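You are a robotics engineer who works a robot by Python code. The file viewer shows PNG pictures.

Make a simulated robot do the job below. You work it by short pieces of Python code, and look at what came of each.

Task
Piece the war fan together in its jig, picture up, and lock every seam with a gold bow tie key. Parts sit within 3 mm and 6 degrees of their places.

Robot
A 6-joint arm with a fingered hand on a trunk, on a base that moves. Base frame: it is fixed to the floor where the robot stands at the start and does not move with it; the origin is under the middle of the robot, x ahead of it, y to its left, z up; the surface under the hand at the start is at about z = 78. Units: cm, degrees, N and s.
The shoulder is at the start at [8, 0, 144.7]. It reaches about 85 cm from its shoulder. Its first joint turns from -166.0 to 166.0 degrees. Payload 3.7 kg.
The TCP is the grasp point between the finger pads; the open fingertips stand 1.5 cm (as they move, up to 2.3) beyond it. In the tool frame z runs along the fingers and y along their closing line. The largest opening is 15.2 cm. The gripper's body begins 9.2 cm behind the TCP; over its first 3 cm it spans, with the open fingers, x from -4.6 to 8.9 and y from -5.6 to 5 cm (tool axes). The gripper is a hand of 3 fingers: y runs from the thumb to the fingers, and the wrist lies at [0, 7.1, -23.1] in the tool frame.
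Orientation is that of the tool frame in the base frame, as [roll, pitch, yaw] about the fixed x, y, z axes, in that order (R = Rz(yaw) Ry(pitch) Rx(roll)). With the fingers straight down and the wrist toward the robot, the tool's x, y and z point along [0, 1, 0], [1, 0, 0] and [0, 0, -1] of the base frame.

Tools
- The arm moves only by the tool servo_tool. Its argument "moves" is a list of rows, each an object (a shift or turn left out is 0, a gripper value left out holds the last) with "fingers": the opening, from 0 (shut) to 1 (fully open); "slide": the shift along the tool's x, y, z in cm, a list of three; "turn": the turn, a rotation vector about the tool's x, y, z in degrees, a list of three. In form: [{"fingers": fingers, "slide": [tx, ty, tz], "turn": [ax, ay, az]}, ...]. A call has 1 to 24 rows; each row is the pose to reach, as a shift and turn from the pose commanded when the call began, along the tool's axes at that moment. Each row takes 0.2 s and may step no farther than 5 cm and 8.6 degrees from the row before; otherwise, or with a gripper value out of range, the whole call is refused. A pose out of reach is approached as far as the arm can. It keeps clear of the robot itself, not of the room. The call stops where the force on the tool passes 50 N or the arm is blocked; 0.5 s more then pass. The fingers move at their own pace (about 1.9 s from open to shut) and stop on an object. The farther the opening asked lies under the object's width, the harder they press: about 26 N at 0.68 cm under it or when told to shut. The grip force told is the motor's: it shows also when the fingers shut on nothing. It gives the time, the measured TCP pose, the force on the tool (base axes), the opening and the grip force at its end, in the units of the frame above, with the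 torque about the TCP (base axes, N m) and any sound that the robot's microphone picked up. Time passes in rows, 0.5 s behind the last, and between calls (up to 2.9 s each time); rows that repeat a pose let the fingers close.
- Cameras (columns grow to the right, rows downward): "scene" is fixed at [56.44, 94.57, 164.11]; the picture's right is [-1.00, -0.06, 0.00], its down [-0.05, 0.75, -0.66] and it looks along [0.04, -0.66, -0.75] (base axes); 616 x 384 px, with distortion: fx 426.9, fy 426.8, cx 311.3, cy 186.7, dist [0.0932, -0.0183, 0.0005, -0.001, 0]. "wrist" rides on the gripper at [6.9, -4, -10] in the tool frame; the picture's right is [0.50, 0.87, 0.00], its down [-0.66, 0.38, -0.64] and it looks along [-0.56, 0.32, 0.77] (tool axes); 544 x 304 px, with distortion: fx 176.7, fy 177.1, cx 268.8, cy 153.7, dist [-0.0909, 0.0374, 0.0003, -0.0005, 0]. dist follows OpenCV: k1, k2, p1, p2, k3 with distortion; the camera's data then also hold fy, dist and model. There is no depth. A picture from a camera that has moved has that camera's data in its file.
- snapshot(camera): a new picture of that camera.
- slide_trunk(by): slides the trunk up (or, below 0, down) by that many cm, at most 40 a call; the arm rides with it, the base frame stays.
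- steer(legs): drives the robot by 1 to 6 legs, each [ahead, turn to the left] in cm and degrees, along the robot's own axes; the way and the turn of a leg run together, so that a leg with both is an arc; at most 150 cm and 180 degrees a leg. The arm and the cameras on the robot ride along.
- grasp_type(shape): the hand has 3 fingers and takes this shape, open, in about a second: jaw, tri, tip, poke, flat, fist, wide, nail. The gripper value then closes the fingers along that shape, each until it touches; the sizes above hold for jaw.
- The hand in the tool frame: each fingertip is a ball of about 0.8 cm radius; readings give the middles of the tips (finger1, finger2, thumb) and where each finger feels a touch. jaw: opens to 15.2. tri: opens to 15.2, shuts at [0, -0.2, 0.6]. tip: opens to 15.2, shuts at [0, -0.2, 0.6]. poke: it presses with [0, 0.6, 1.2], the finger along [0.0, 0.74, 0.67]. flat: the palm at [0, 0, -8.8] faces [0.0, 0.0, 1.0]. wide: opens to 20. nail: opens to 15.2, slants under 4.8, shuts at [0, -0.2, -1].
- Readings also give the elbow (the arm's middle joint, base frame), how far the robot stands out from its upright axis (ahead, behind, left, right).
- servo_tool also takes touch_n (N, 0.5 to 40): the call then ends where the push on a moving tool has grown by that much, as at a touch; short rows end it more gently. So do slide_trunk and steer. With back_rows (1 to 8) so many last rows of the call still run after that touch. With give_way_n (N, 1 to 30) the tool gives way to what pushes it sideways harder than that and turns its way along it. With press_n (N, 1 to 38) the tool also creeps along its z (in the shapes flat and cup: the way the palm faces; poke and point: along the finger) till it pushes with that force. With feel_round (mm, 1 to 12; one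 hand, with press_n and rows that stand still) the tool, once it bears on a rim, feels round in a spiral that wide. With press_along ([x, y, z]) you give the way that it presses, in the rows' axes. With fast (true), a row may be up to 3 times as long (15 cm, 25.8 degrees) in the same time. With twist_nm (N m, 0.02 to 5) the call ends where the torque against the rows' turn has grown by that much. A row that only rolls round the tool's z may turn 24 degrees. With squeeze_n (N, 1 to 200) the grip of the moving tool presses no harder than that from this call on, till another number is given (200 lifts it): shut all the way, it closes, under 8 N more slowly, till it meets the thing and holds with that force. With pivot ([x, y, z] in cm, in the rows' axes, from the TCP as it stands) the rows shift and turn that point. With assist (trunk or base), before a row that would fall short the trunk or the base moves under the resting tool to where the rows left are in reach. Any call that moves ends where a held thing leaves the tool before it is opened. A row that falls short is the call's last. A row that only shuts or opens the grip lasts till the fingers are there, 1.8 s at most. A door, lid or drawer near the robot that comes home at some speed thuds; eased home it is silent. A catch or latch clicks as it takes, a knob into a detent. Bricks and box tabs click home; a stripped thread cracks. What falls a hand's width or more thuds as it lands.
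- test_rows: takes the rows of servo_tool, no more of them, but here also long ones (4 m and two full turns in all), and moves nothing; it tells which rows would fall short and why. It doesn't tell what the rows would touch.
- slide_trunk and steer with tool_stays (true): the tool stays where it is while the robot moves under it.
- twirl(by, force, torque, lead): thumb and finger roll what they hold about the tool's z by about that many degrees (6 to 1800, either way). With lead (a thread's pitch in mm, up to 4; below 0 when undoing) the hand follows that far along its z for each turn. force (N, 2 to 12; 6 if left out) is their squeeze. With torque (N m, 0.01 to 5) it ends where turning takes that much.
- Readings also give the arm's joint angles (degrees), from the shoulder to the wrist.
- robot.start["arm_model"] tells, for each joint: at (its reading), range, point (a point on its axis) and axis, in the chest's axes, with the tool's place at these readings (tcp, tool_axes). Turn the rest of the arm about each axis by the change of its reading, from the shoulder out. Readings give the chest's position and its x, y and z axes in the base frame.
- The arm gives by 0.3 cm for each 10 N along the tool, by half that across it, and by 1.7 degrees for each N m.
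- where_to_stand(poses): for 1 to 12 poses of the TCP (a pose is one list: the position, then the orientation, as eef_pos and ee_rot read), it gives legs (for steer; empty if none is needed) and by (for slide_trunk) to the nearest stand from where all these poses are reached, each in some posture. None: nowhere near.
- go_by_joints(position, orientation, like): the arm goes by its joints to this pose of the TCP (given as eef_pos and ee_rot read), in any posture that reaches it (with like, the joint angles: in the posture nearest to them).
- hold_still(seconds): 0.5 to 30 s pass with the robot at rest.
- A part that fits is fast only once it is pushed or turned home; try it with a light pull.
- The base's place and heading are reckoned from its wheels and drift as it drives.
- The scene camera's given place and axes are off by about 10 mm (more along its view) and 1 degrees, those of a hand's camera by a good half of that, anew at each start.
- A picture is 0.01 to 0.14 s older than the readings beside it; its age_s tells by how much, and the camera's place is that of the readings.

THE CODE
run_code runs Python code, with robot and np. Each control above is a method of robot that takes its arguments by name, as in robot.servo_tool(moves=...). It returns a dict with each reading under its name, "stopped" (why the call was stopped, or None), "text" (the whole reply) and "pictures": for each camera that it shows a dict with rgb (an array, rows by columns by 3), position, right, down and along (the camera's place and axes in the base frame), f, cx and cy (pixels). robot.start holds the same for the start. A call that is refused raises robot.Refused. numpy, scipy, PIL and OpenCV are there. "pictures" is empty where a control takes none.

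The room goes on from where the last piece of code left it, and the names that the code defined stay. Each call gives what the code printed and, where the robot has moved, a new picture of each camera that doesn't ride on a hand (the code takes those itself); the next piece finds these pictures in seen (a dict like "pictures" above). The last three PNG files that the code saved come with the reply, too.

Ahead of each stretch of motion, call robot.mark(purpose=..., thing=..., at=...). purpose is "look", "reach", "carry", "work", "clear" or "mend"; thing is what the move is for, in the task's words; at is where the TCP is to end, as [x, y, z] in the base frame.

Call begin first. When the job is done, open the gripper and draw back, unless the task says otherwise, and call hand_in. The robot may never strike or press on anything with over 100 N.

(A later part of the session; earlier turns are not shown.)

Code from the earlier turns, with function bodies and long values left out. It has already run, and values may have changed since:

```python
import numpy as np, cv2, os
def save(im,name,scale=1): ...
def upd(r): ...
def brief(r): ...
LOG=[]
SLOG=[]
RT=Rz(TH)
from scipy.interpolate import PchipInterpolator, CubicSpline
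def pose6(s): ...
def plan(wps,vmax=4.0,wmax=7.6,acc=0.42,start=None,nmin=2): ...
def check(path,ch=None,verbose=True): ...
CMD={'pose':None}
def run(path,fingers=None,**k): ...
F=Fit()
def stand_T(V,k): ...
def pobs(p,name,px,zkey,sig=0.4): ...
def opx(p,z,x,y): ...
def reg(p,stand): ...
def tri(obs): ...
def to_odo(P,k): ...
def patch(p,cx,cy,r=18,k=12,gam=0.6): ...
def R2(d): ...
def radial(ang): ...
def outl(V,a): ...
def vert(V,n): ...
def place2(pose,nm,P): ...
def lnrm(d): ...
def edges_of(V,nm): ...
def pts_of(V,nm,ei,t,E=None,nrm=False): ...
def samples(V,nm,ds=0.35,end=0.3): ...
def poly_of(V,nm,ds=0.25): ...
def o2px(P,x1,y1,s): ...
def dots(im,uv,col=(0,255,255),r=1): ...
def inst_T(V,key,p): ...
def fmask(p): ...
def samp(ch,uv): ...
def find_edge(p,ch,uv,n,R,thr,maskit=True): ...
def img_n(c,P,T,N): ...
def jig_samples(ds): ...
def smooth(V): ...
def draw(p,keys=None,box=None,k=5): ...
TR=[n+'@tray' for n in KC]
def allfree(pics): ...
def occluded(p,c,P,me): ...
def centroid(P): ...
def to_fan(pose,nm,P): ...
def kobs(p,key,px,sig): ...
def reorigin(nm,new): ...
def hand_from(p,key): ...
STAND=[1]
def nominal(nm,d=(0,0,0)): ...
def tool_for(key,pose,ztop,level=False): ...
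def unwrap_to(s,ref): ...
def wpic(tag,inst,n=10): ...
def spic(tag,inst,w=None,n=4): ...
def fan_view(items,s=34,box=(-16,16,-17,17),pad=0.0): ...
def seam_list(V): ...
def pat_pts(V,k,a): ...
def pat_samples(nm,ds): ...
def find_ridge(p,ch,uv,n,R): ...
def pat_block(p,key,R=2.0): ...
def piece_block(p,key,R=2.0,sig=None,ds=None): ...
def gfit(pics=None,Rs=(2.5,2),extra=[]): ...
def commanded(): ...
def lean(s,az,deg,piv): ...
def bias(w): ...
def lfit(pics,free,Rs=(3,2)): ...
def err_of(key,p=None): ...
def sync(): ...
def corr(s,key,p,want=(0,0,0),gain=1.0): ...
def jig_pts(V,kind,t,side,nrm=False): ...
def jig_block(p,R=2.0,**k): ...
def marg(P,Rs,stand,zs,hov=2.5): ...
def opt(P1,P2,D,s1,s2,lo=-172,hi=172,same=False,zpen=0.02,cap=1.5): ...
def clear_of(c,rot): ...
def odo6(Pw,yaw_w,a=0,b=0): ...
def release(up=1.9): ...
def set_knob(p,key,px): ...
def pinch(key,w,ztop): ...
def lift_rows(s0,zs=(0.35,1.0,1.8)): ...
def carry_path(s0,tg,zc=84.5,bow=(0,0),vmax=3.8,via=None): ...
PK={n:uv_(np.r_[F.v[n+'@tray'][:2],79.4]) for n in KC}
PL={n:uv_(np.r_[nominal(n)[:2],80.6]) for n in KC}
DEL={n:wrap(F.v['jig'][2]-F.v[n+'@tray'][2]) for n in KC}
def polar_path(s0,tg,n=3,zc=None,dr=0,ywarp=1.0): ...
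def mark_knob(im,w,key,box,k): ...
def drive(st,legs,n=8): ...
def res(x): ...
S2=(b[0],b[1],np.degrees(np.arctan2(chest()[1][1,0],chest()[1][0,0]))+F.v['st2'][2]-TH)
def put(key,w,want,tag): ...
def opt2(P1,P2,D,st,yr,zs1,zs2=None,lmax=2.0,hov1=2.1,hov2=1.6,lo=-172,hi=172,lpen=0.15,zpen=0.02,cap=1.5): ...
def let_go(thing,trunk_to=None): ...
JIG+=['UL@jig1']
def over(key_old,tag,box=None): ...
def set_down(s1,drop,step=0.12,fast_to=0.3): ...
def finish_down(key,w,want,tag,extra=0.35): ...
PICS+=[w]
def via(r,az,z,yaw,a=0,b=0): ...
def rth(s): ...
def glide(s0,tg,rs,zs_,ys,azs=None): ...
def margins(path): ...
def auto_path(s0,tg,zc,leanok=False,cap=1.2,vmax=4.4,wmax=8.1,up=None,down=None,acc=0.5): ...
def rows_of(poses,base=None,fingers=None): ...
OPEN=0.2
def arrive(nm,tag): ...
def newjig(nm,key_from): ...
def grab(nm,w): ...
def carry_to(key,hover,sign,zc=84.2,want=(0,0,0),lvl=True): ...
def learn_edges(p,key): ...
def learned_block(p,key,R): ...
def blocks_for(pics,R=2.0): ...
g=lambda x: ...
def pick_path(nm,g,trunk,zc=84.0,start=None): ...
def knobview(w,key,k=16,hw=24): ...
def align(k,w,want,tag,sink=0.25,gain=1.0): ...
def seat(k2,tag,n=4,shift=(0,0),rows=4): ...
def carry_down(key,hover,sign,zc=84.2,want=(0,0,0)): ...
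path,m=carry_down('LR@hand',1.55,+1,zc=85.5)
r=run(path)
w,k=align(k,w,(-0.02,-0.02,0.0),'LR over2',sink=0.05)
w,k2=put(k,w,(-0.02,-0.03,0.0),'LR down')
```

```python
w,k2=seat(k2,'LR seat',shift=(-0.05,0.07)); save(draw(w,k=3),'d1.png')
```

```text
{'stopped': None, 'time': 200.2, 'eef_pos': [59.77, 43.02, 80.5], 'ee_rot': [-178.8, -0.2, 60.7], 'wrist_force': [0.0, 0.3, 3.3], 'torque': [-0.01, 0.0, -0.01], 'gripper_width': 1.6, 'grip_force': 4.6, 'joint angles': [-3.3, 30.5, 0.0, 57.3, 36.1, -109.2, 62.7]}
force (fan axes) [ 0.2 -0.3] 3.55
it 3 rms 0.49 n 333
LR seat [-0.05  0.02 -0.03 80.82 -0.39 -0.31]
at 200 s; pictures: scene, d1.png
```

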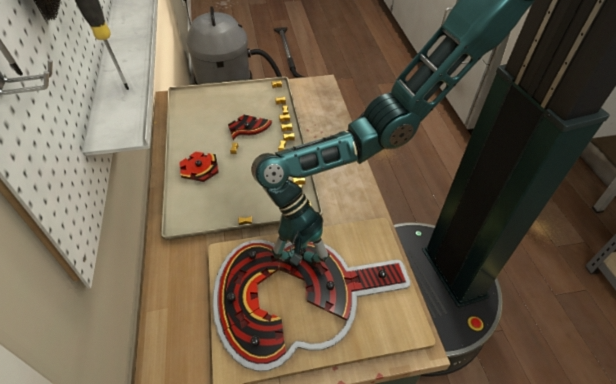

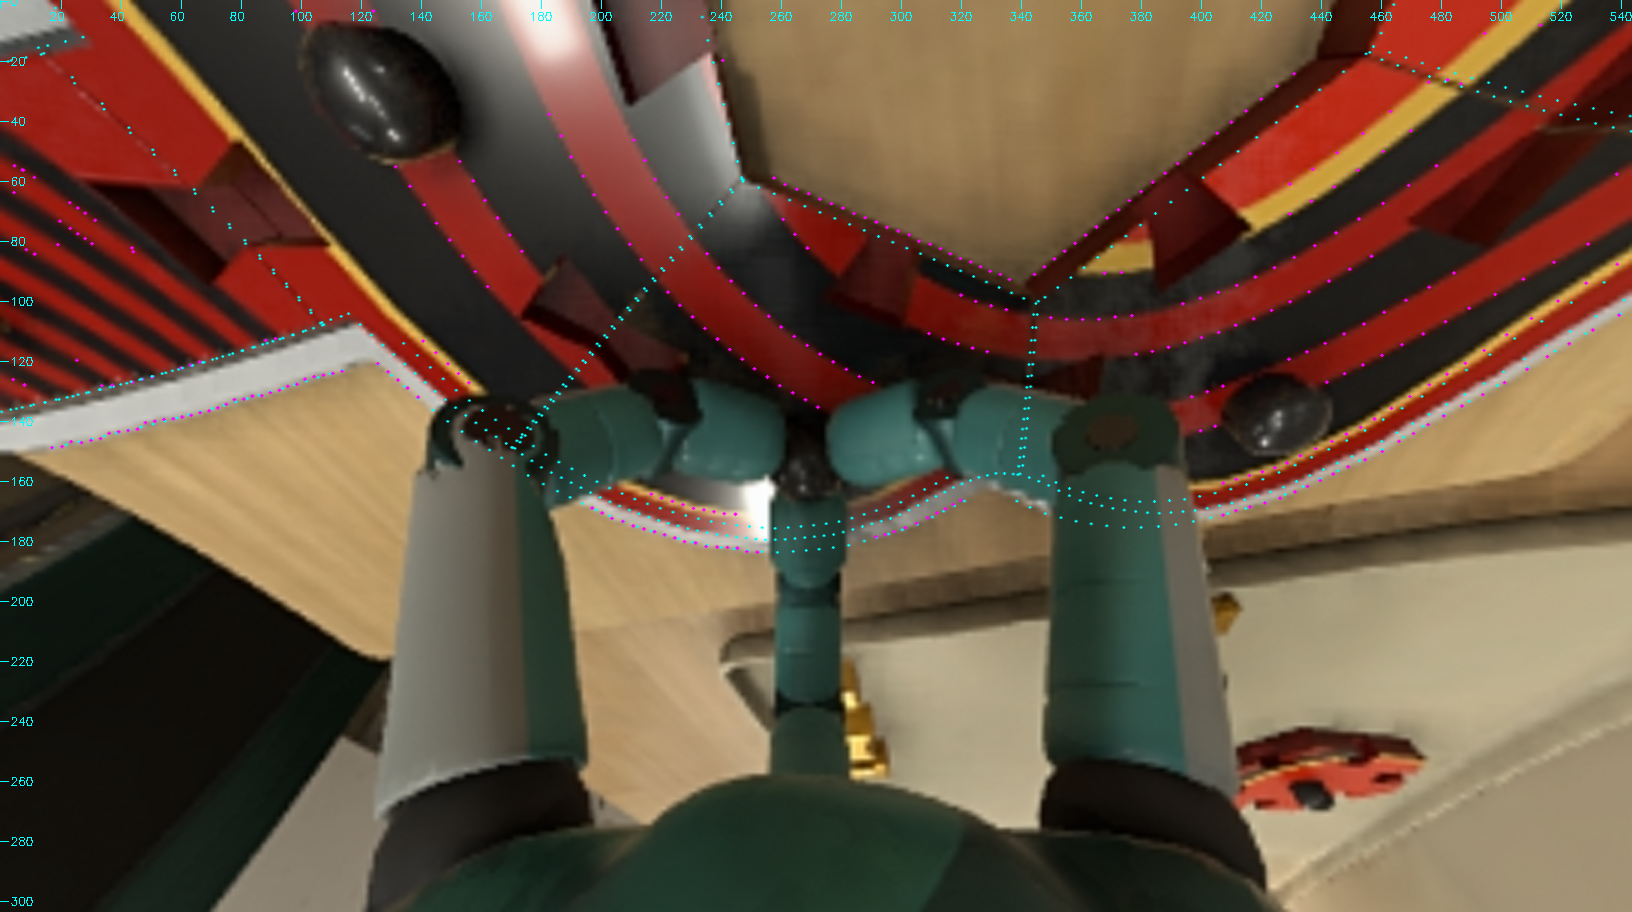

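```python
e=err_of(k2,w); F.add('LR@jig1',nominal('LR',e[:3]),[.08,.08,1.0]); newjig('LR','LR@jig1')
for z in (113,114,115,116):
    print(z); b1=opt2(PK['LL'],PL['LL'],DEL['LL'],S2,np.arange(320,345,1.),[z],lo=0,lmax=2.1,hov2=1.7); b2=opt2(PK['C'],PL['C'],DEL['C'],S2,np.arange(250,280,1.),[z],lo=0,lmax=2.1,hov2=1.7)
```

```text
113
g [331.   -0.6   0.4] z 113 113 m 0.86 j7 86>168
g [278.   0.   0.] z 113 113 m 0.78 j7 149>153
114
g [332.   -1.    1.7] z 114 114 m 1.18 j7 85>167
g [270.   0.   0.] z 114 114 m 0.93 j7 158>159
115
g [331.   -1.    1.7] z 115 115 m 1.10 j7 85>167
g [268.    0.6   0.4] z 115 115 m 1.11 j7 161>160
116
g [330.   0.   2.] z 116 116 m 1.00 j7 84>168
g [263.    1.4   0. ] z 116 116 m 1.25 j7 167>164
at 200 s; pictures: none, as the robot has not moved
```

```python
gLL=(331.5,-0.8,1.2)
rel=release(); s0,tg,dz=pick_path('LL',gLL,114,start=rel[-1])
def rise_path(s0,tg,vmax=4.4,wmax=8.1,zf=(0.3,0.62,0.88,0.98)):
    from scipy.optimize import minimize
    (r0_,a0),(r1,a1)=rth(s0),rth(tg); fr=np.array([0.12,0.35,0.65,0.88])
    def mk(x): return [via(r0_+(r1-r0_)*f+x[i],a0+(a1-a0)*f,s0[2]+(tg[2]-s0[2])*zf[i]+x[5+i],s0[3]+(tg[3]-s0[3])*(f+x[4]*np.sin(np.pi*f)*0.1),*(s0[4:]+(tg[4:]-s0[4:])*f)) for i,f in enumerate(fr)]
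    def dense(x): return PchipInterpolator(np.r_[0,fr,1],np.array([s0]+mk(x)+[tg]),axis=0)(np.linspace(0,1,25))
    def cost(x):
        m,_=margins(dense(x)); return 30*np.sum(np.clip(1.0-m[1:-1],0,None)**2)+0.03*np.sum(np.diff(np.r_[0,x[:4],0])**2)+0.3*x[4]**2+0.1*np.sum(x[5:]**2)
    x=minimize(cost,np.zeros(9),method='BFGS',options=dict(maxiter=40,eps=1e-3)).x
    path=plan(mk(x)+[tg],vmax=vmax,wmax=wmax,start=s0,acc=0.5); m,q=margins(path); print(x.round(1),'worst %.2f'%m.min()); check(path); return path,m.min()
path,m=rise_path(s0,tg,zf=(0.2,0.42,0.7,0.92)); print(path.round(1),dz)
```

```text
yaw 60.702094473790936 -12.411075883092906 j7 [65.65029973 87.97283372]
[ 2.2  2.2  1.2  0.3  0.3 -0.9 -0.3  0.1  0.1] worst 0.92
n 15 reach margin 1.3 j6 min -112.2 j7 66..88 (max abs 89) elbow z 108.3 j2max 65 j4 38..61
[[ 61.2  42.7  83.   58.6   1.1   0.2]
 [ 64.   41.8  84.5  54.3   1.    0.3]
 [ 67.3  40.   86.4  48.2   0.9   0.4]
 [ 70.   37.3  88.2  42.    0.7   0.4]
 [ 72.3  34.3  89.9  36.    0.6   0.5]
 [ 74.3  31.   91.6  29.9   0.4   0.6]
 [ 76.2  27.6  93.2  24.2   0.3   0.7]
 [ 77.7  24.1  94.7  18.7   0.1   0.7]
 [ 79.   20.4  96.2  13.3  -0.    0.8]
 [ 79.7  16.5  97.8   8.   -0.2   0.9]
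 [ 80.4  12.7  99.3   3.1  -0.3   1. ]
 [ 80.8   8.8 100.8  -1.8  -0.5   1. ]
 [ 80.9   4.8 101.9  -6.7  -0.6   1.1]
 [ 80.8   1.5 102.7 -10.5  -0.7   1.2]
 [ 80.8  -0.2 103.  -12.4  -0.8   1.2]] 21.460000000000008
at 200 s; pictures: scene
```

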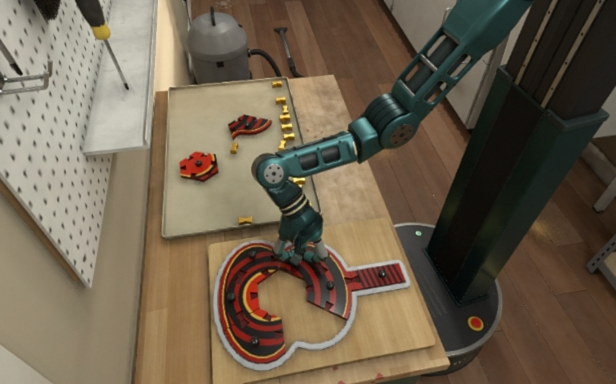

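```python
HP=np.array([(x,y,z) for x in (-5,9.5) for y in (-6.5,5.5) for z in (-9,-14)],float)
def shelf(path):
    Rs,ts=stand_T(F.v,STAND[0]); out=[]
    for s in path:
        p,R=pose6(s); Q=((HP@R.T+p)@Rs.T+ts)@RT
        out.append(np.min(np.hypot(np.clip(94-Q[:,0],0,None),np.clip(111-Q[:,2],0,None))))
    return np.array(out)
print(shelf(path).round(1))
def rise_path(s0,tg,vmax=4.4,wmax=8.1,zf=(0.3,0.62,0.88,0.98)):
    from scipy.optimize import minimize
    (r0_,a0),(r1,a1)=rth(s0),rth(tg); fr=np.array([0.12,0.35,0.65,0.88])
    def mk(x): return [via(r0_+(r1-r0_)*f+x[i],a0+(a1-a0)*f,s0[2]+(tg[2]-s0[2])*zf[i]+x[5+i],s0[3]+(tg[3]-s0[3])*(f+x[4]*np.sin(np.pi*f)*0.1),*(s0[4:]+(tg[4:]-s0[4:])*f)) for i,f in enumerate(fr)]
    def dense(x): return PchipInterpolator(np.r_[0,fr,1],np.array([s0]+mk(x)+[tg]),axis=0)(np.linspace(0,1,25))
    def cost(x):
        D=dense(x); m,_=margins(D); return 30*np.sum(np.clip(0.9-m[1:-1],0,None)**2)+0.03*np.sum(np.diff(np.r_[0,x[:4],0])**2)+0.3*x[4]**2+0.1*np.sum(x[5:]**2)+2*np.sum(np.clip(4.0-shelf(D),0,None)**2)
    x=minimize(cost,np.zeros(9),method='BFGS',options=dict(maxiter=40,eps=1e-3)).x
    path=plan(mk(x)+[tg],vmax=vmax,wmax=wmax,start=s0,acc=0.5); m,q=margins(path); print(x.round(1),'worst %.2f'%m.min()); check(path); return path,m.min()
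path,m=rise_path(s0,tg,zf=(0.17,0.36,0.6,0.85)); print(path.round(1),shelf(path).round(1))
```

```text
[18.  15.2 12.1  9.7  7.7  5.8  4.1  2.8  1.7  1.3  1.4  1.8  2.5  3.3  3.7]
[ 1.2  0.3 -1.4 -2.   0.4 -0.7 -0.3 -0.6 -0.8] worst 0.87
n 14 reach margin 1.3 j6 min -112.4 j7 67..88 (max abs 91) elbow z 108.2 j2max 65 j4 38..62
[[ 61.2  42.4  83.   58.2   1.1   0.2]
 [ 64.   41.   84.5  52.9   1.    0.3]
 [ 67.1  38.5  86.4  45.7   0.8   0.4]
 [ 69.6  35.3  88.   38.7   0.7   0.5]
 [ 71.7  31.8  89.6  31.8   0.5   0.6]
 [ 73.6  28.   91.   25.1   0.3   0.6]
 [ 75.1  24.1  92.3  18.8   0.1   0.7]
 [ 76.3  20.1  93.6  12.7  -0.    0.8]
 [ 77.2  16.1  95.1   6.9  -0.2   0.9]
 [ 77.8  12.1  96.8   1.6  -0.4   1. ]
 [ 78.4   8.1  98.5  -3.4  -0.5   1.1]
 [ 79.3   4.3 100.5  -7.8  -0.7   1.1]
 [ 80.3   1.3 102.1 -11.   -0.8   1.2]
 [ 80.8  -0.2 103.  -12.4  -0.8   1.2]] [18.  15.3 12.5 10.3  8.5  7.2  6.3  5.2  4.2  3.9  4.1  4.1  3.9  3.7]
at 200 s; pictures: none, as the robot has not moved
```

```python
r=let_go('lower right piece of the fan'); assert r['gripper_width']>2.5
w0=wpic('LR left',JIG); PICS.append(w0)
robot.mark(purpose='reach',thing='lower left piece of the fan',at=[float(tg[0]),float(tg[1]),79.4])
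r=run(path,fingers=OPEN); assert r['stopped'] is None
w=wpic('LL high',TR); PICS.append(w); lfit([w],['LL@tray']); F.show('LL@tray',w['id']); save(draw(w,k=3),'d3.png')
r=upd(robot.slide_trunk(by=float(-dz))); CMD['pose']=None; brief(r)
w=arrive('LL','LL hover'); save(np.hstack([knobview(w,'LL@tray'),knobview(LOG[-2],'LL@tray')]),'d2.png')
```

```text
{'stopped': None, 'time': 203.5, 'eef_pos': [59.7, 42.84, 82.47], 'ee_rot': [-178.6, -0.3, 60.8], 'wrist_force': [0.2, 0.5, -0.3], 'torque': [-0.02, 0.0, 0.02], 'gripper_width': 2.96, 'grip_force': 0.1, 'joint angles': [-3.3, 29.7, 0.0, 62.8, 37.2, -112.9, 65.7]}
{'stopped': None, 'time': 206.9, 'eef_pos': [80.73, -0.27, 103.0], 'ee_rot': [178.8, -1.1, -12.4], 'wrist_force': [0.2, 0.6, 0.2], 'torque': [-0.02, -0.04, 0.03], 'gripper_width': 2.97, 'grip_force': 0.1, 'joint angles': [48.8, 64.4, 0.0, 38.2, 40.1, -106.2, 88.2]}
it 2 rms 0.43 n 142
LL@tray [82.04 -1.53 24.91] +- [0.11 0.11 0.22]
w57 [-0.    0.    0.12 -0.   -0.   -0.  ] +- [0.1  0.1  0.07 0.1  0.1  0.1 ]
{'stopped': None, 'time': 210.4, 'eef_pos': [80.72, -0.22, 81.76], 'ee_rot': [178.9, -1.3, -12.4], 'wrist_force': [0.4, -0.6, -0.5], 'torque': [0.01, 0.02, 0.01], 'gripper_width': 2.97, 'grip_force': 0.2, 'joint angles': [48.8, 64.6, 0.0, 37.9, 40.0, -106.1, 88.0]}
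it 2 rms 0.65 n 97
LL@tray [82.04 -1.55 24.68] +- [0.1  0.1  0.17]
w58 [ 0.    0.    0.09  0.01 -0.06 -0.  ] +- [0.1  0.1  0.03 0.1  0.1  0.1 ]
it 3 rms 0.61 n 373
{'UR@jig2': array([-0.16, -0.12, -1.21]), 'UL@jig2': array([0.04, 0.09, 0.2 ]), 'B@jig133': array([ 0.02,  0.07, -0.47]), 'H@jig141': array([ 0.05, -0.03, -0.02]), 'T@jig148': array([-0.01, -0.11,  0.06]), 'LR@jig156': array([ 0.04, -0.09,  0.75])}
knob px 269.5 135.7
knob px 269.5 135.7
knob px 264.8 69.2
at 210 s; pictures: scene, d3.png, d1.png, d2.png
```

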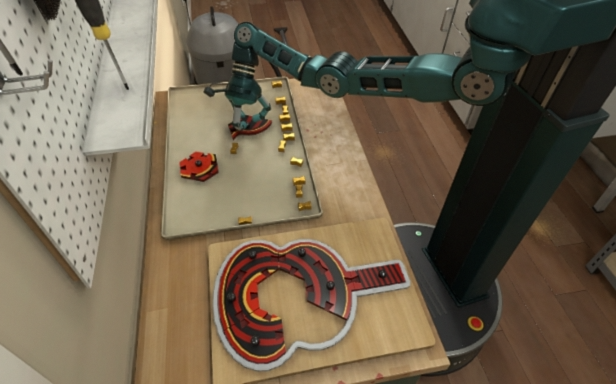

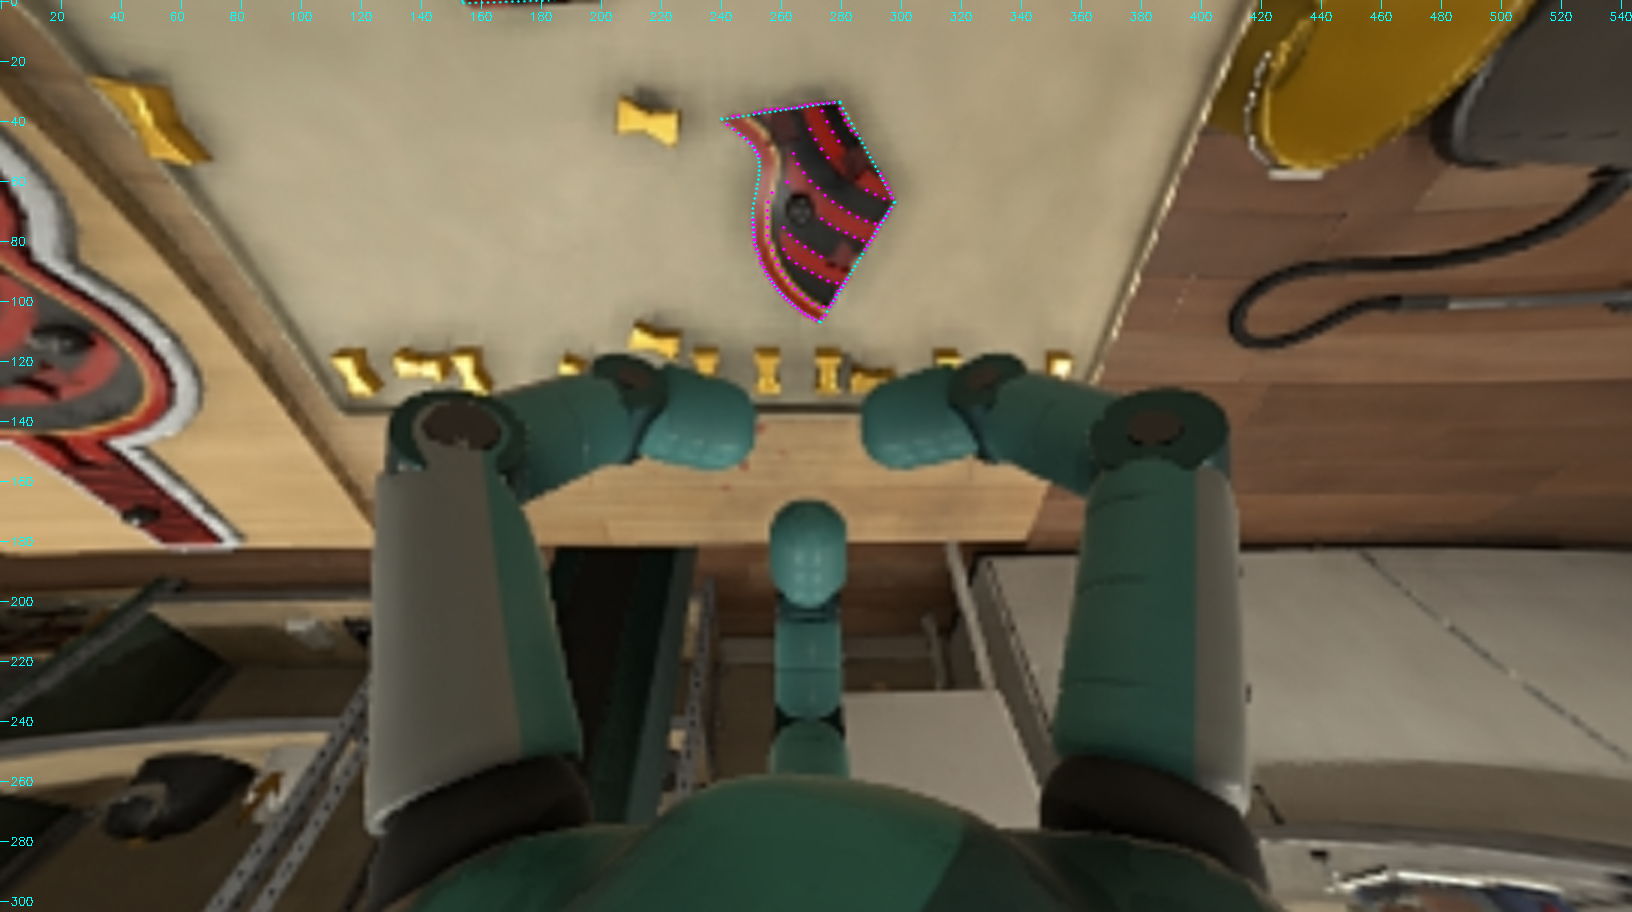

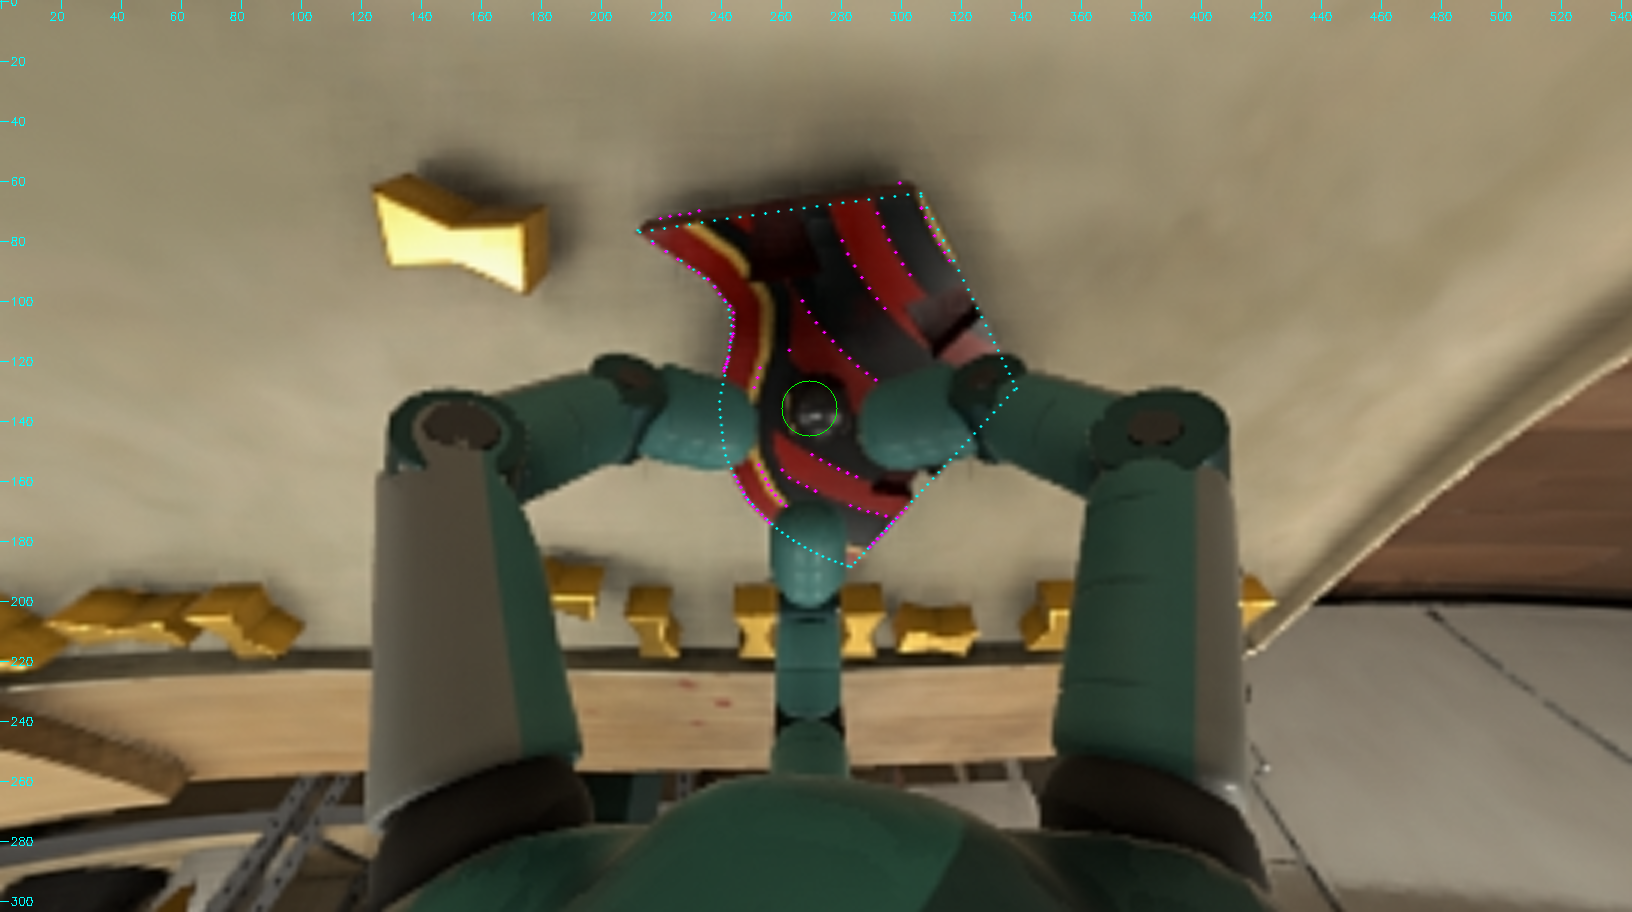

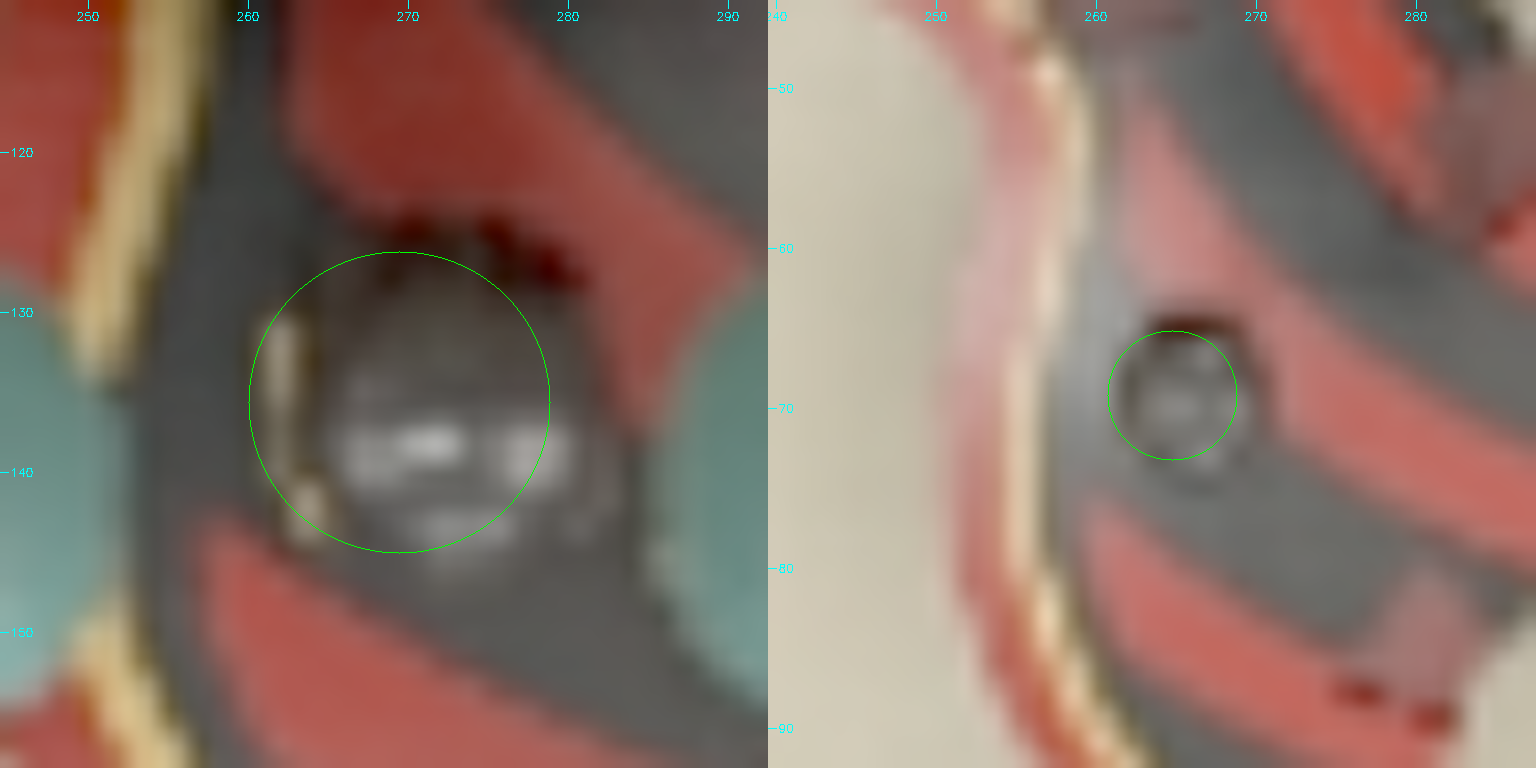

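```python
set_knob(w,'LL@tray',(272.0,136.3)); good=grab('LL',w)
def reset_jig(nm,d,sd=(.06,.06,.4)):
    key=[x for x in JIG if x.startswith(nm+'@')][0]; F.add(key,nominal(nm,d),list(sd),over=True)
reset_jig('UR',(0,-0.03,0.2)); reset_jig('T',(0,-0.03,0.1)); reset_jig('UL',(0.02,0.07,0.1)); reset_jig('B',(0.02,0.01,-0.25)); reset_jig('LR',(-0.03,0.0,0))
if good:
    path,m=carry_to('LL@hand',1.6,-1,zc=84.6,want=(0.0,0,0)); print(path.round(1),m)
```

```text
LL knob [-3.13  8.83] -> [-3.22  8.62]
shift [ 0.04 -0.38 -2.35]
n 10 reach margin 0.7 j6 min -105.2 j7 87..84 (max abs 87) elbow z 102.6 j2max 65 j4 31..37
{'stopped': "stopped in row 8: the force on the tool changed by as much as was asked; the commanded pose now lies on the row's line, as far along as the tool got", 'time': 212.6, 'eef_pos': [80.89, -0.5, 79.56], 'ee_rot': [178.9, -1.3, -12.4], 'wrist_force': [1.3, -0.3, 1.7], 'torque': [0.0, -0.01, 0.04], 'gripper_width': 2.98, 'grip_force': 0.0, 'joint angles': [49.1, 64.9, 0.0, 32.2, 39.2, -102.2, 84.3]}
{'stopped': None, 'time': 214.1, 'eef_pos': [80.84, -0.62, 79.45], 'ee_rot': [178.9, -1.3, -12.4], 'wrist_force': [0.3, 0.1, 1.1], 'torque': [0.02, -0.05, -0.01], 'gripper_width': 1.5, 'grip_force': 4.5, 'joint angles': [49.1, 65.0, 0.0, 32.0, 39.2, -102.0, 84.1]}
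[[1.4, 0.88, -0.98], [-1.2, 0.66, -1.05], [0.02, -1.6, -0.95]] [[0.89, 0.51, -0.93], [-0.59, 0.41, -1.0], [-0.06, -1.15, -0.75]]
it 2 rms 0.65 n 74
[ 0.01  0.03 -0.15  1.12 -1.32 38.16]
grip good True
shape [0. 0. 0. 0. 0. 0. 0. 0. 0.] worst margin 1.25
n 21 reach margin 1.2 j6 min -108.2 j7 87..168 (max abs 168) elbow z 90.0 j2max 65 j4 37..94
[[ 80.8  -0.5  79.6 -12.4  -1.1   1.3]
 [ 80.8  -0.5  80.3 -12.4  -1.1   1.3]
 [ 80.8  -0.5  81.5 -12.4  -1.1   1.3]
 [ 81.2   1.4  83.  -12.7  -1.1   1.3]
 [ 81.9   5.   83.8 -13.1  -1.1   1.3]
 [ 82.2   8.8  84.1 -13.6  -1.1   1.3]
 [ 82.1  12.6  84.3 -14.1  -1.1   1.3]
 [ 81.9  16.4  84.5 -14.6  -1.1   1.3]
 [ 81.6  20.1  84.6 -15.   -1.1   1.3]
 [ 81.2  23.9  84.6 -15.5  -1.1   1.3]
 [ 80.6  27.6  84.6 -16.   -1.1   1.3]
 [ 79.5  31.3  84.6 -16.5  -1.1   1.3]
 [ 78.   34.8  84.6 -17.   -1.1   1.3]
 [ 76.3  38.1  84.6 -17.5  -1.1   1.3]
 [ 74.5  41.4  84.6 -18.   -1.1   1.3]
 [ 72.5  44.7  84.6 -18.5  -1.1   1.3]
 [ 70.2  47.7  84.5 -19.   -1.1   1.3]
 [ 67.7  50.5  84.4 -19.5  -1.1   1.3]
 [ 65.   53.2  84.2 -20.   -1.1   1.3]
 [ 62.2  55.7  83.9 -20.6  -1.1   1.3]
 [ 59.2  57.9  83.3 -21.1  -1.1   1.3]
 [ 57.2  59.3  82.6 -21.4  -1.1   1.3]
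 [ 56.1  59.9  82.2 -21.6  -1.1   1.3]] 1.2487816250431791
at 214 s; pictures: scene, d2.png
```

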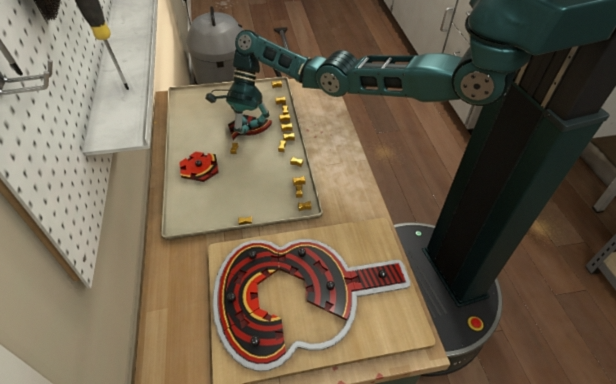

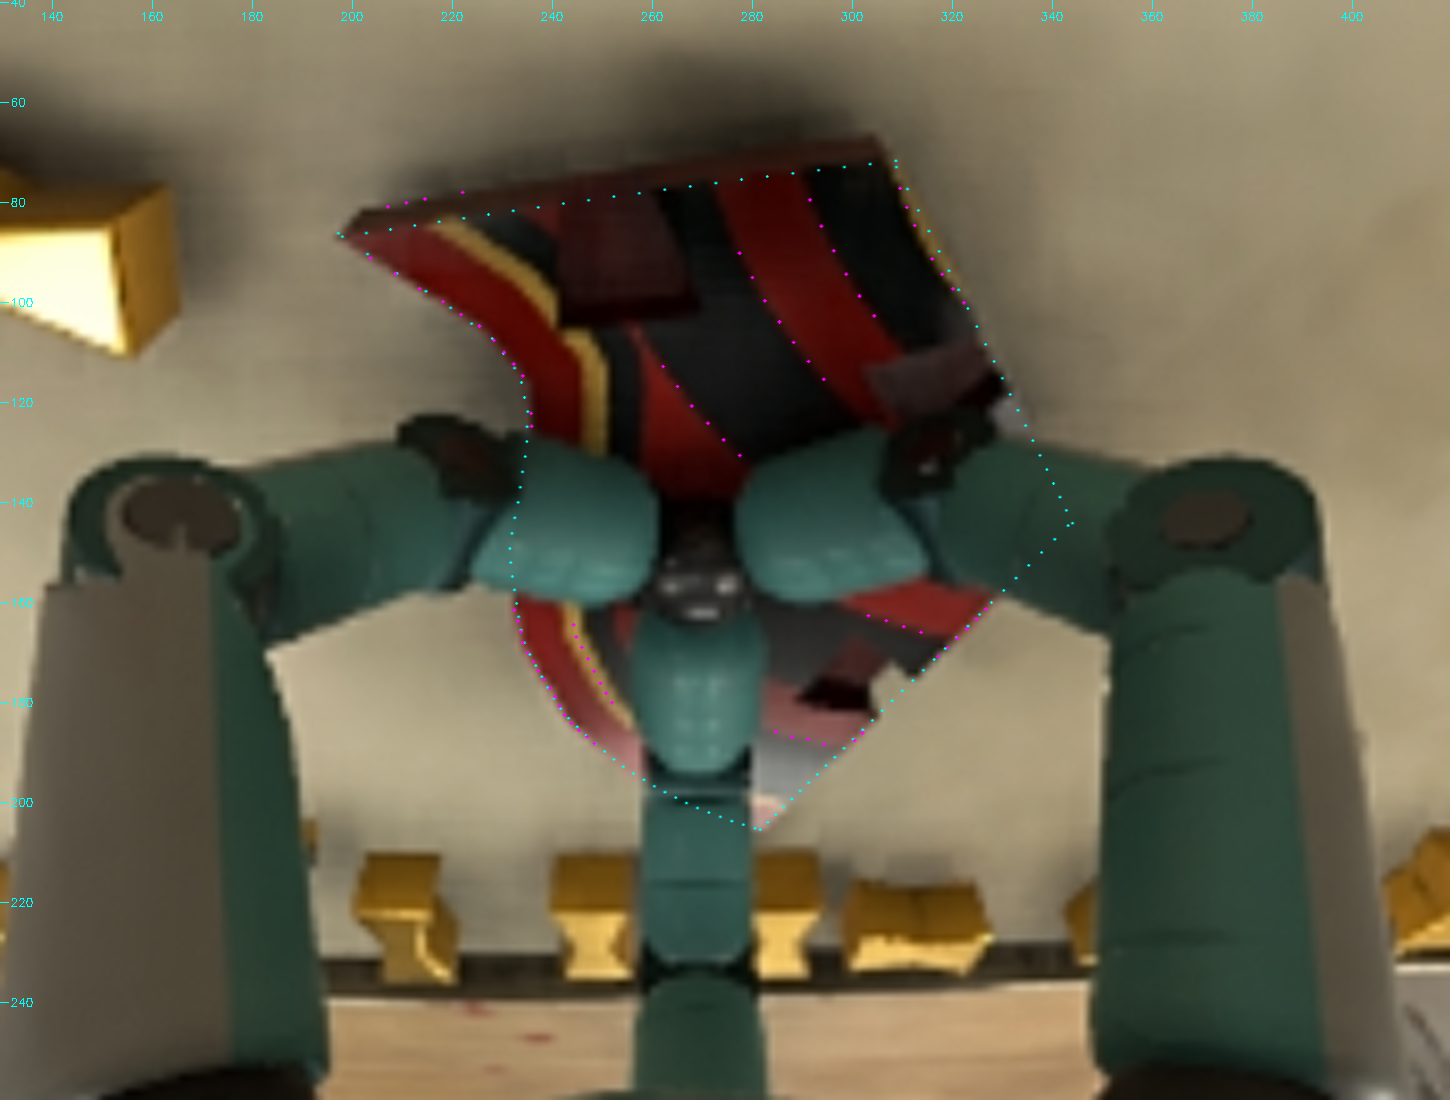

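```python
robot.mark(purpose='carry',thing='lower left piece of the fan',at=[float(path[-1][0]),float(path[-1][1]),80.6])
r=run(path); 
if r['stopped'] is None:
    w,k=over('LL@hand','LL over')
    lfit([w],[k]+[x for x in JIG if x[:2] in('UL','B@')],Rs=(2.5,2)); print({kk:err_of(kk,w)[:4] for kk in JIG+[k] if kk!='jig'}); save(draw(w,k=3),'d1.png')
```

```text
{'stopped': None, 'time': 219.2, 'eef_pos': [56.2, 59.9, 82.42], 'ee_rot': [178.9, -1.3, -21.4], 'wrist_force': [0.4, 0.3, -0.4], 'torque': [0.01, 0.05, -0.01], 'gripper_width': 1.43, 'grip_force': 5.0, 'joint angles': [-28.1, 39.7, 0.0, 93.9, 9.0, -95.5, 167.5]}
it 3 rms 0.6 n 356
LL@hand160 [ 0.03 -0.   -0.14  0.75 -2.25 39.31] +- [0.02 0.02 0.02 0.35 0.32 0.16]
w60 [-0.11  0.01  0.01  0.11 -0.03  0.06] +- [0.01 0.01 0.02 0.05 0.05 0.03]
LL over [-0.04  0.15  1.4  82.58  1.02 -0.16]
it 2 rms 0.57 n 342
{'UR@jig2': array([ 0.  , -0.03,  0.2 , 80.8 ]), 'UL@jig2': array([-0.01,  0.04, -0.01, 80.8 ]), 'B@jig133': array([ 0.02,  0.01, -0.2 , 80.8 ]), 'H@jig141': array([ 0.05, -0.03, -0.02, 80.8 ]), 'T@jig148': array([ 0.  , -0.03,  0.1 , 80.8 ]), 'LR@jig156': array([-0.03, -0.  ,  0.  , 80.8 ]), 'LL@hand160': array([-0.08,  0.14,  1.28, 82.55])}
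at 219 s; pictures: scene, d1.png
```

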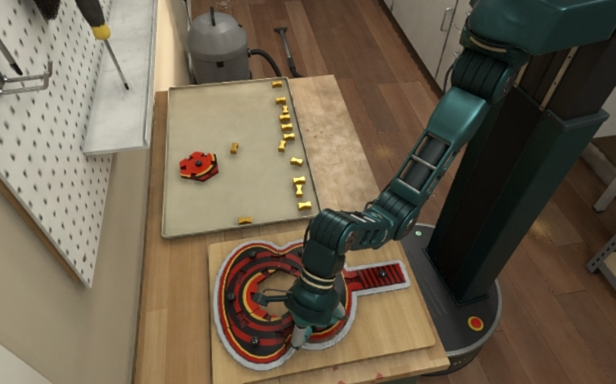

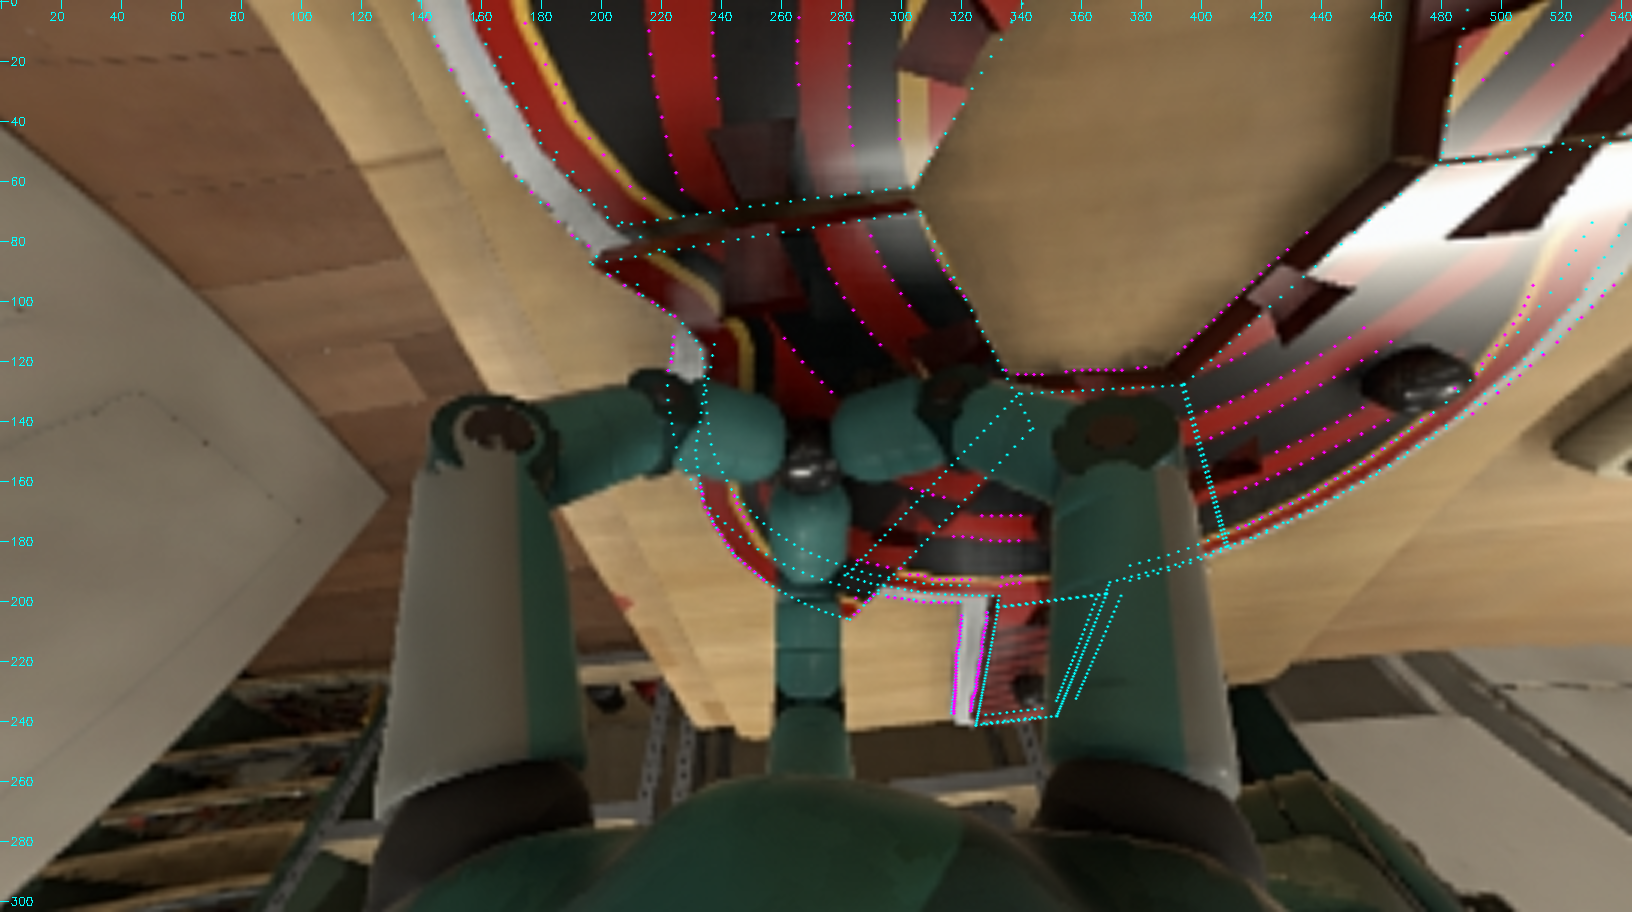

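```python
w,k=align(k,w,(0.0,0.02,0.0),'LL over2',sink=0.4,gain=0.9)
lfit([w],[k]+[x for x in JIG if x[:2] in('UL','B@')],Rs=(2.5,2)); print({kk:err_of(kk,w)[:4] for kk in JIG+[k] if kk!='jig'})
```

```text
n 2 reach margin 14.1 j6 min -95.6 j7 168..169 (max abs 169) elbow z 89.9 j2max 40 j4 94..94
{'stopped': None, 'time': 220.1, 'eef_pos': [56.11, 59.83, 82.07], 'ee_rot': [178.9, -1.2, -22.7], 'wrist_force': [0.0, 0.1, -1.4], 'torque': [0.04, 0.0, 0.01], 'gripper_width': 1.42, 'grip_force': 5.0, 'joint angles': [-28.1, 39.1, 0.0, 93.9, 8.2, -94.8, 168.5]}
it 3 rms 0.64 n 343
LL@hand161 [ 0.04 -0.03 -0.09  0.62 -1.54 39.44] +- [0.02 0.03 0.02 0.52 0.32 0.17]
w61 [-0.08  0.06 -0.01  0.17 -0.06  0.08] +- [0.01 0.01 0.01 0.05 0.05 0.03]
LL over2 [-0.01  0.03  0.22 82.07  0.46  0.13]
it 3 rms 0.61 n 328
{'UR@jig2': array([ 0.  , -0.03,  0.2 , 80.8 ]), 'UL@jig2': array([-0.  ,  0.05,  0.06, 80.8 ]), 'B@jig133': array([ 0.03,  0.01, -0.17, 80.8 ]), 'H@jig141': array([ 0.05, -0.03, -0.02, 80.8 ]), 'T@jig148': array([ 0.  , -0.03,  0.1 , 80.8 ]), 'LR@jig156': array([-0.03, -0.  ,  0.  , 80.8 ]), 'LL@hand161': array([-0.06,  0.02,  0.31, 82.05])}
at 220 s; pictures: scene, d1.png
```

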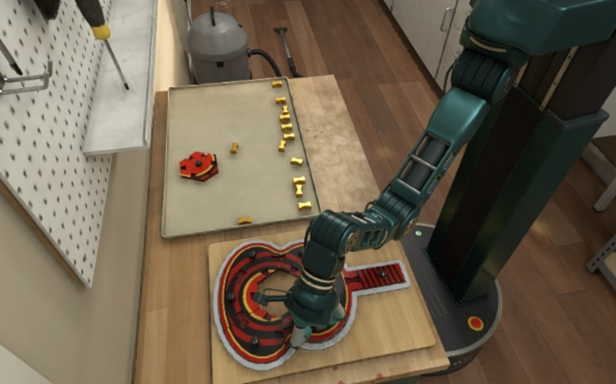

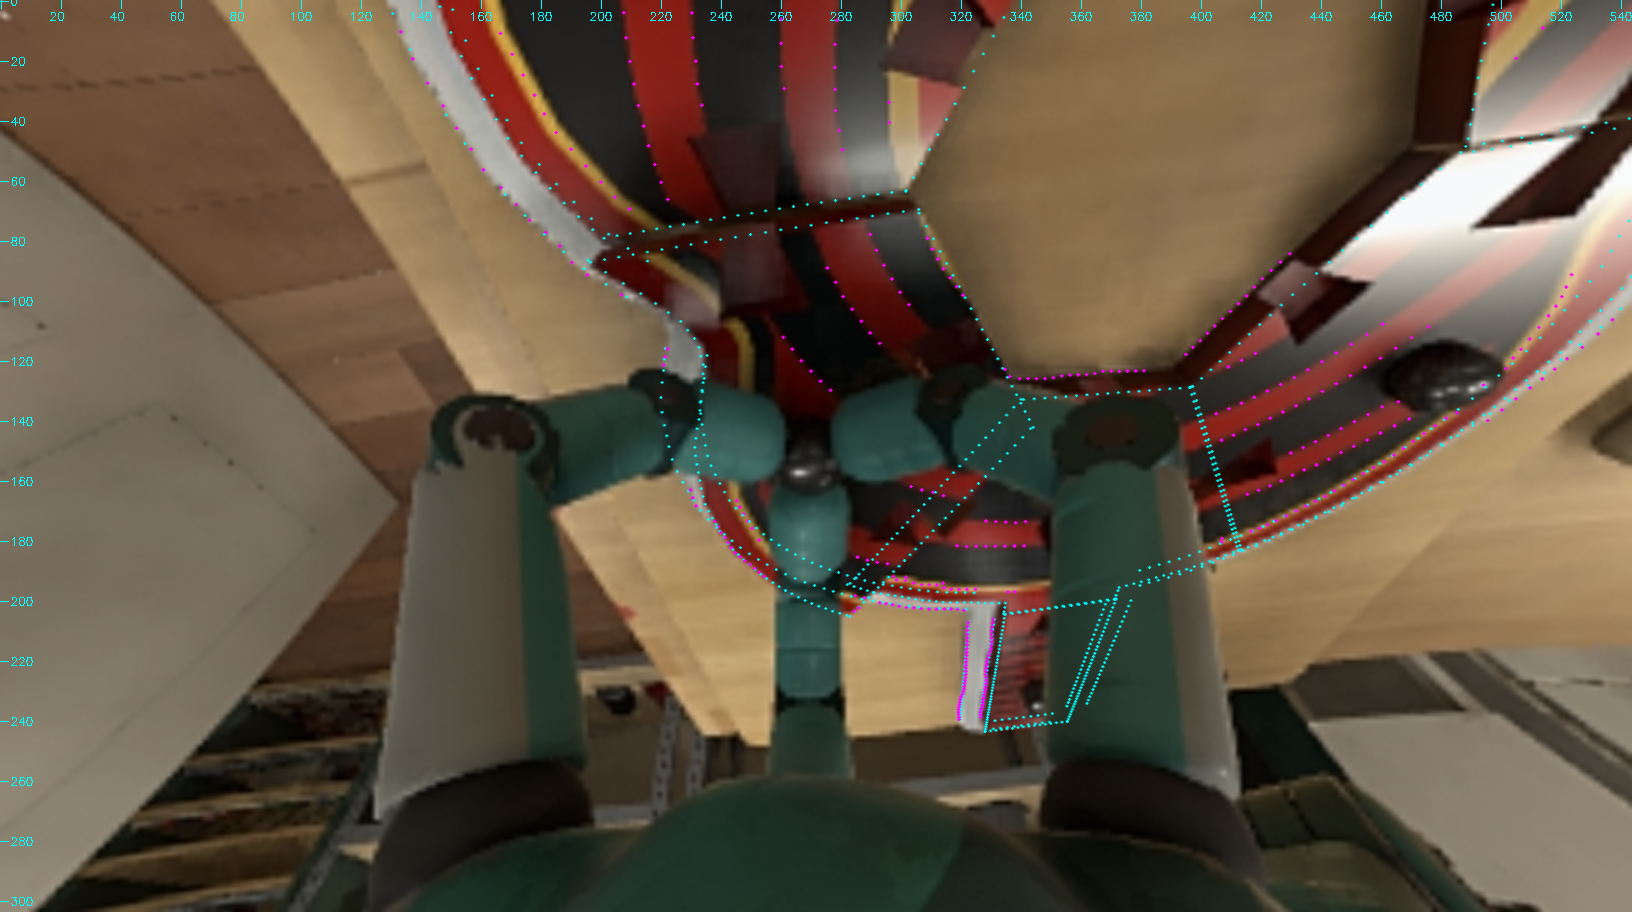

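```python
def set_down(s1,drop,step=0.12,fast_to=0.3):
    dz=[0.08,0.22]+list(np.arange(0.45,drop-fast_to+0.01,0.25)); dz+=list(np.arange(dz[-1]+step,drop+0.55,step))
    path=np.array([s1+np.r_[0,0,-d,0,0,0] for d in dz]); check(path); return run(path,touch_n=3.5)
w,k2=put(k,w,(-0.01,0.02,0.05),'LL down'); save(draw(w,k=3),'d1.png')
```

```text
n 12 reach margin 13.7 j6 min -95.0 j7 169..168 (max abs 169) elbow z 89.2 j2max 39 j4 93..94
{'stopped': "stopped in row 12: the force on the tool changed by as much as was asked; the commanded pose now lies on the row's line, as far along as the tool got", 'time': 223.1, 'eef_pos': [56.16, 59.89, 80.62], 'ee_rot': [179.0, -1.2, -22.7], 'wrist_force': [0.7, 0.1, 0.4], 'torque': [0.0, 0.0, -0.01], 'gripper_width': 1.45, 'grip_force': 4.6, 'joint angles': [-28.1, 37.8, 0.0, 92.9, 8.2, -92.5, 168.2]}
it 3 rms 0.62 n 312
LL down [-0.15  0.    0.57 80.68  1.76 -1.56] [[0.95, 0.37, -1.01], [-0.6, 0.4, -1.04], [-0.01, -0.96, -1.03]]
at 223 s; pictures: scene, d1.png
```

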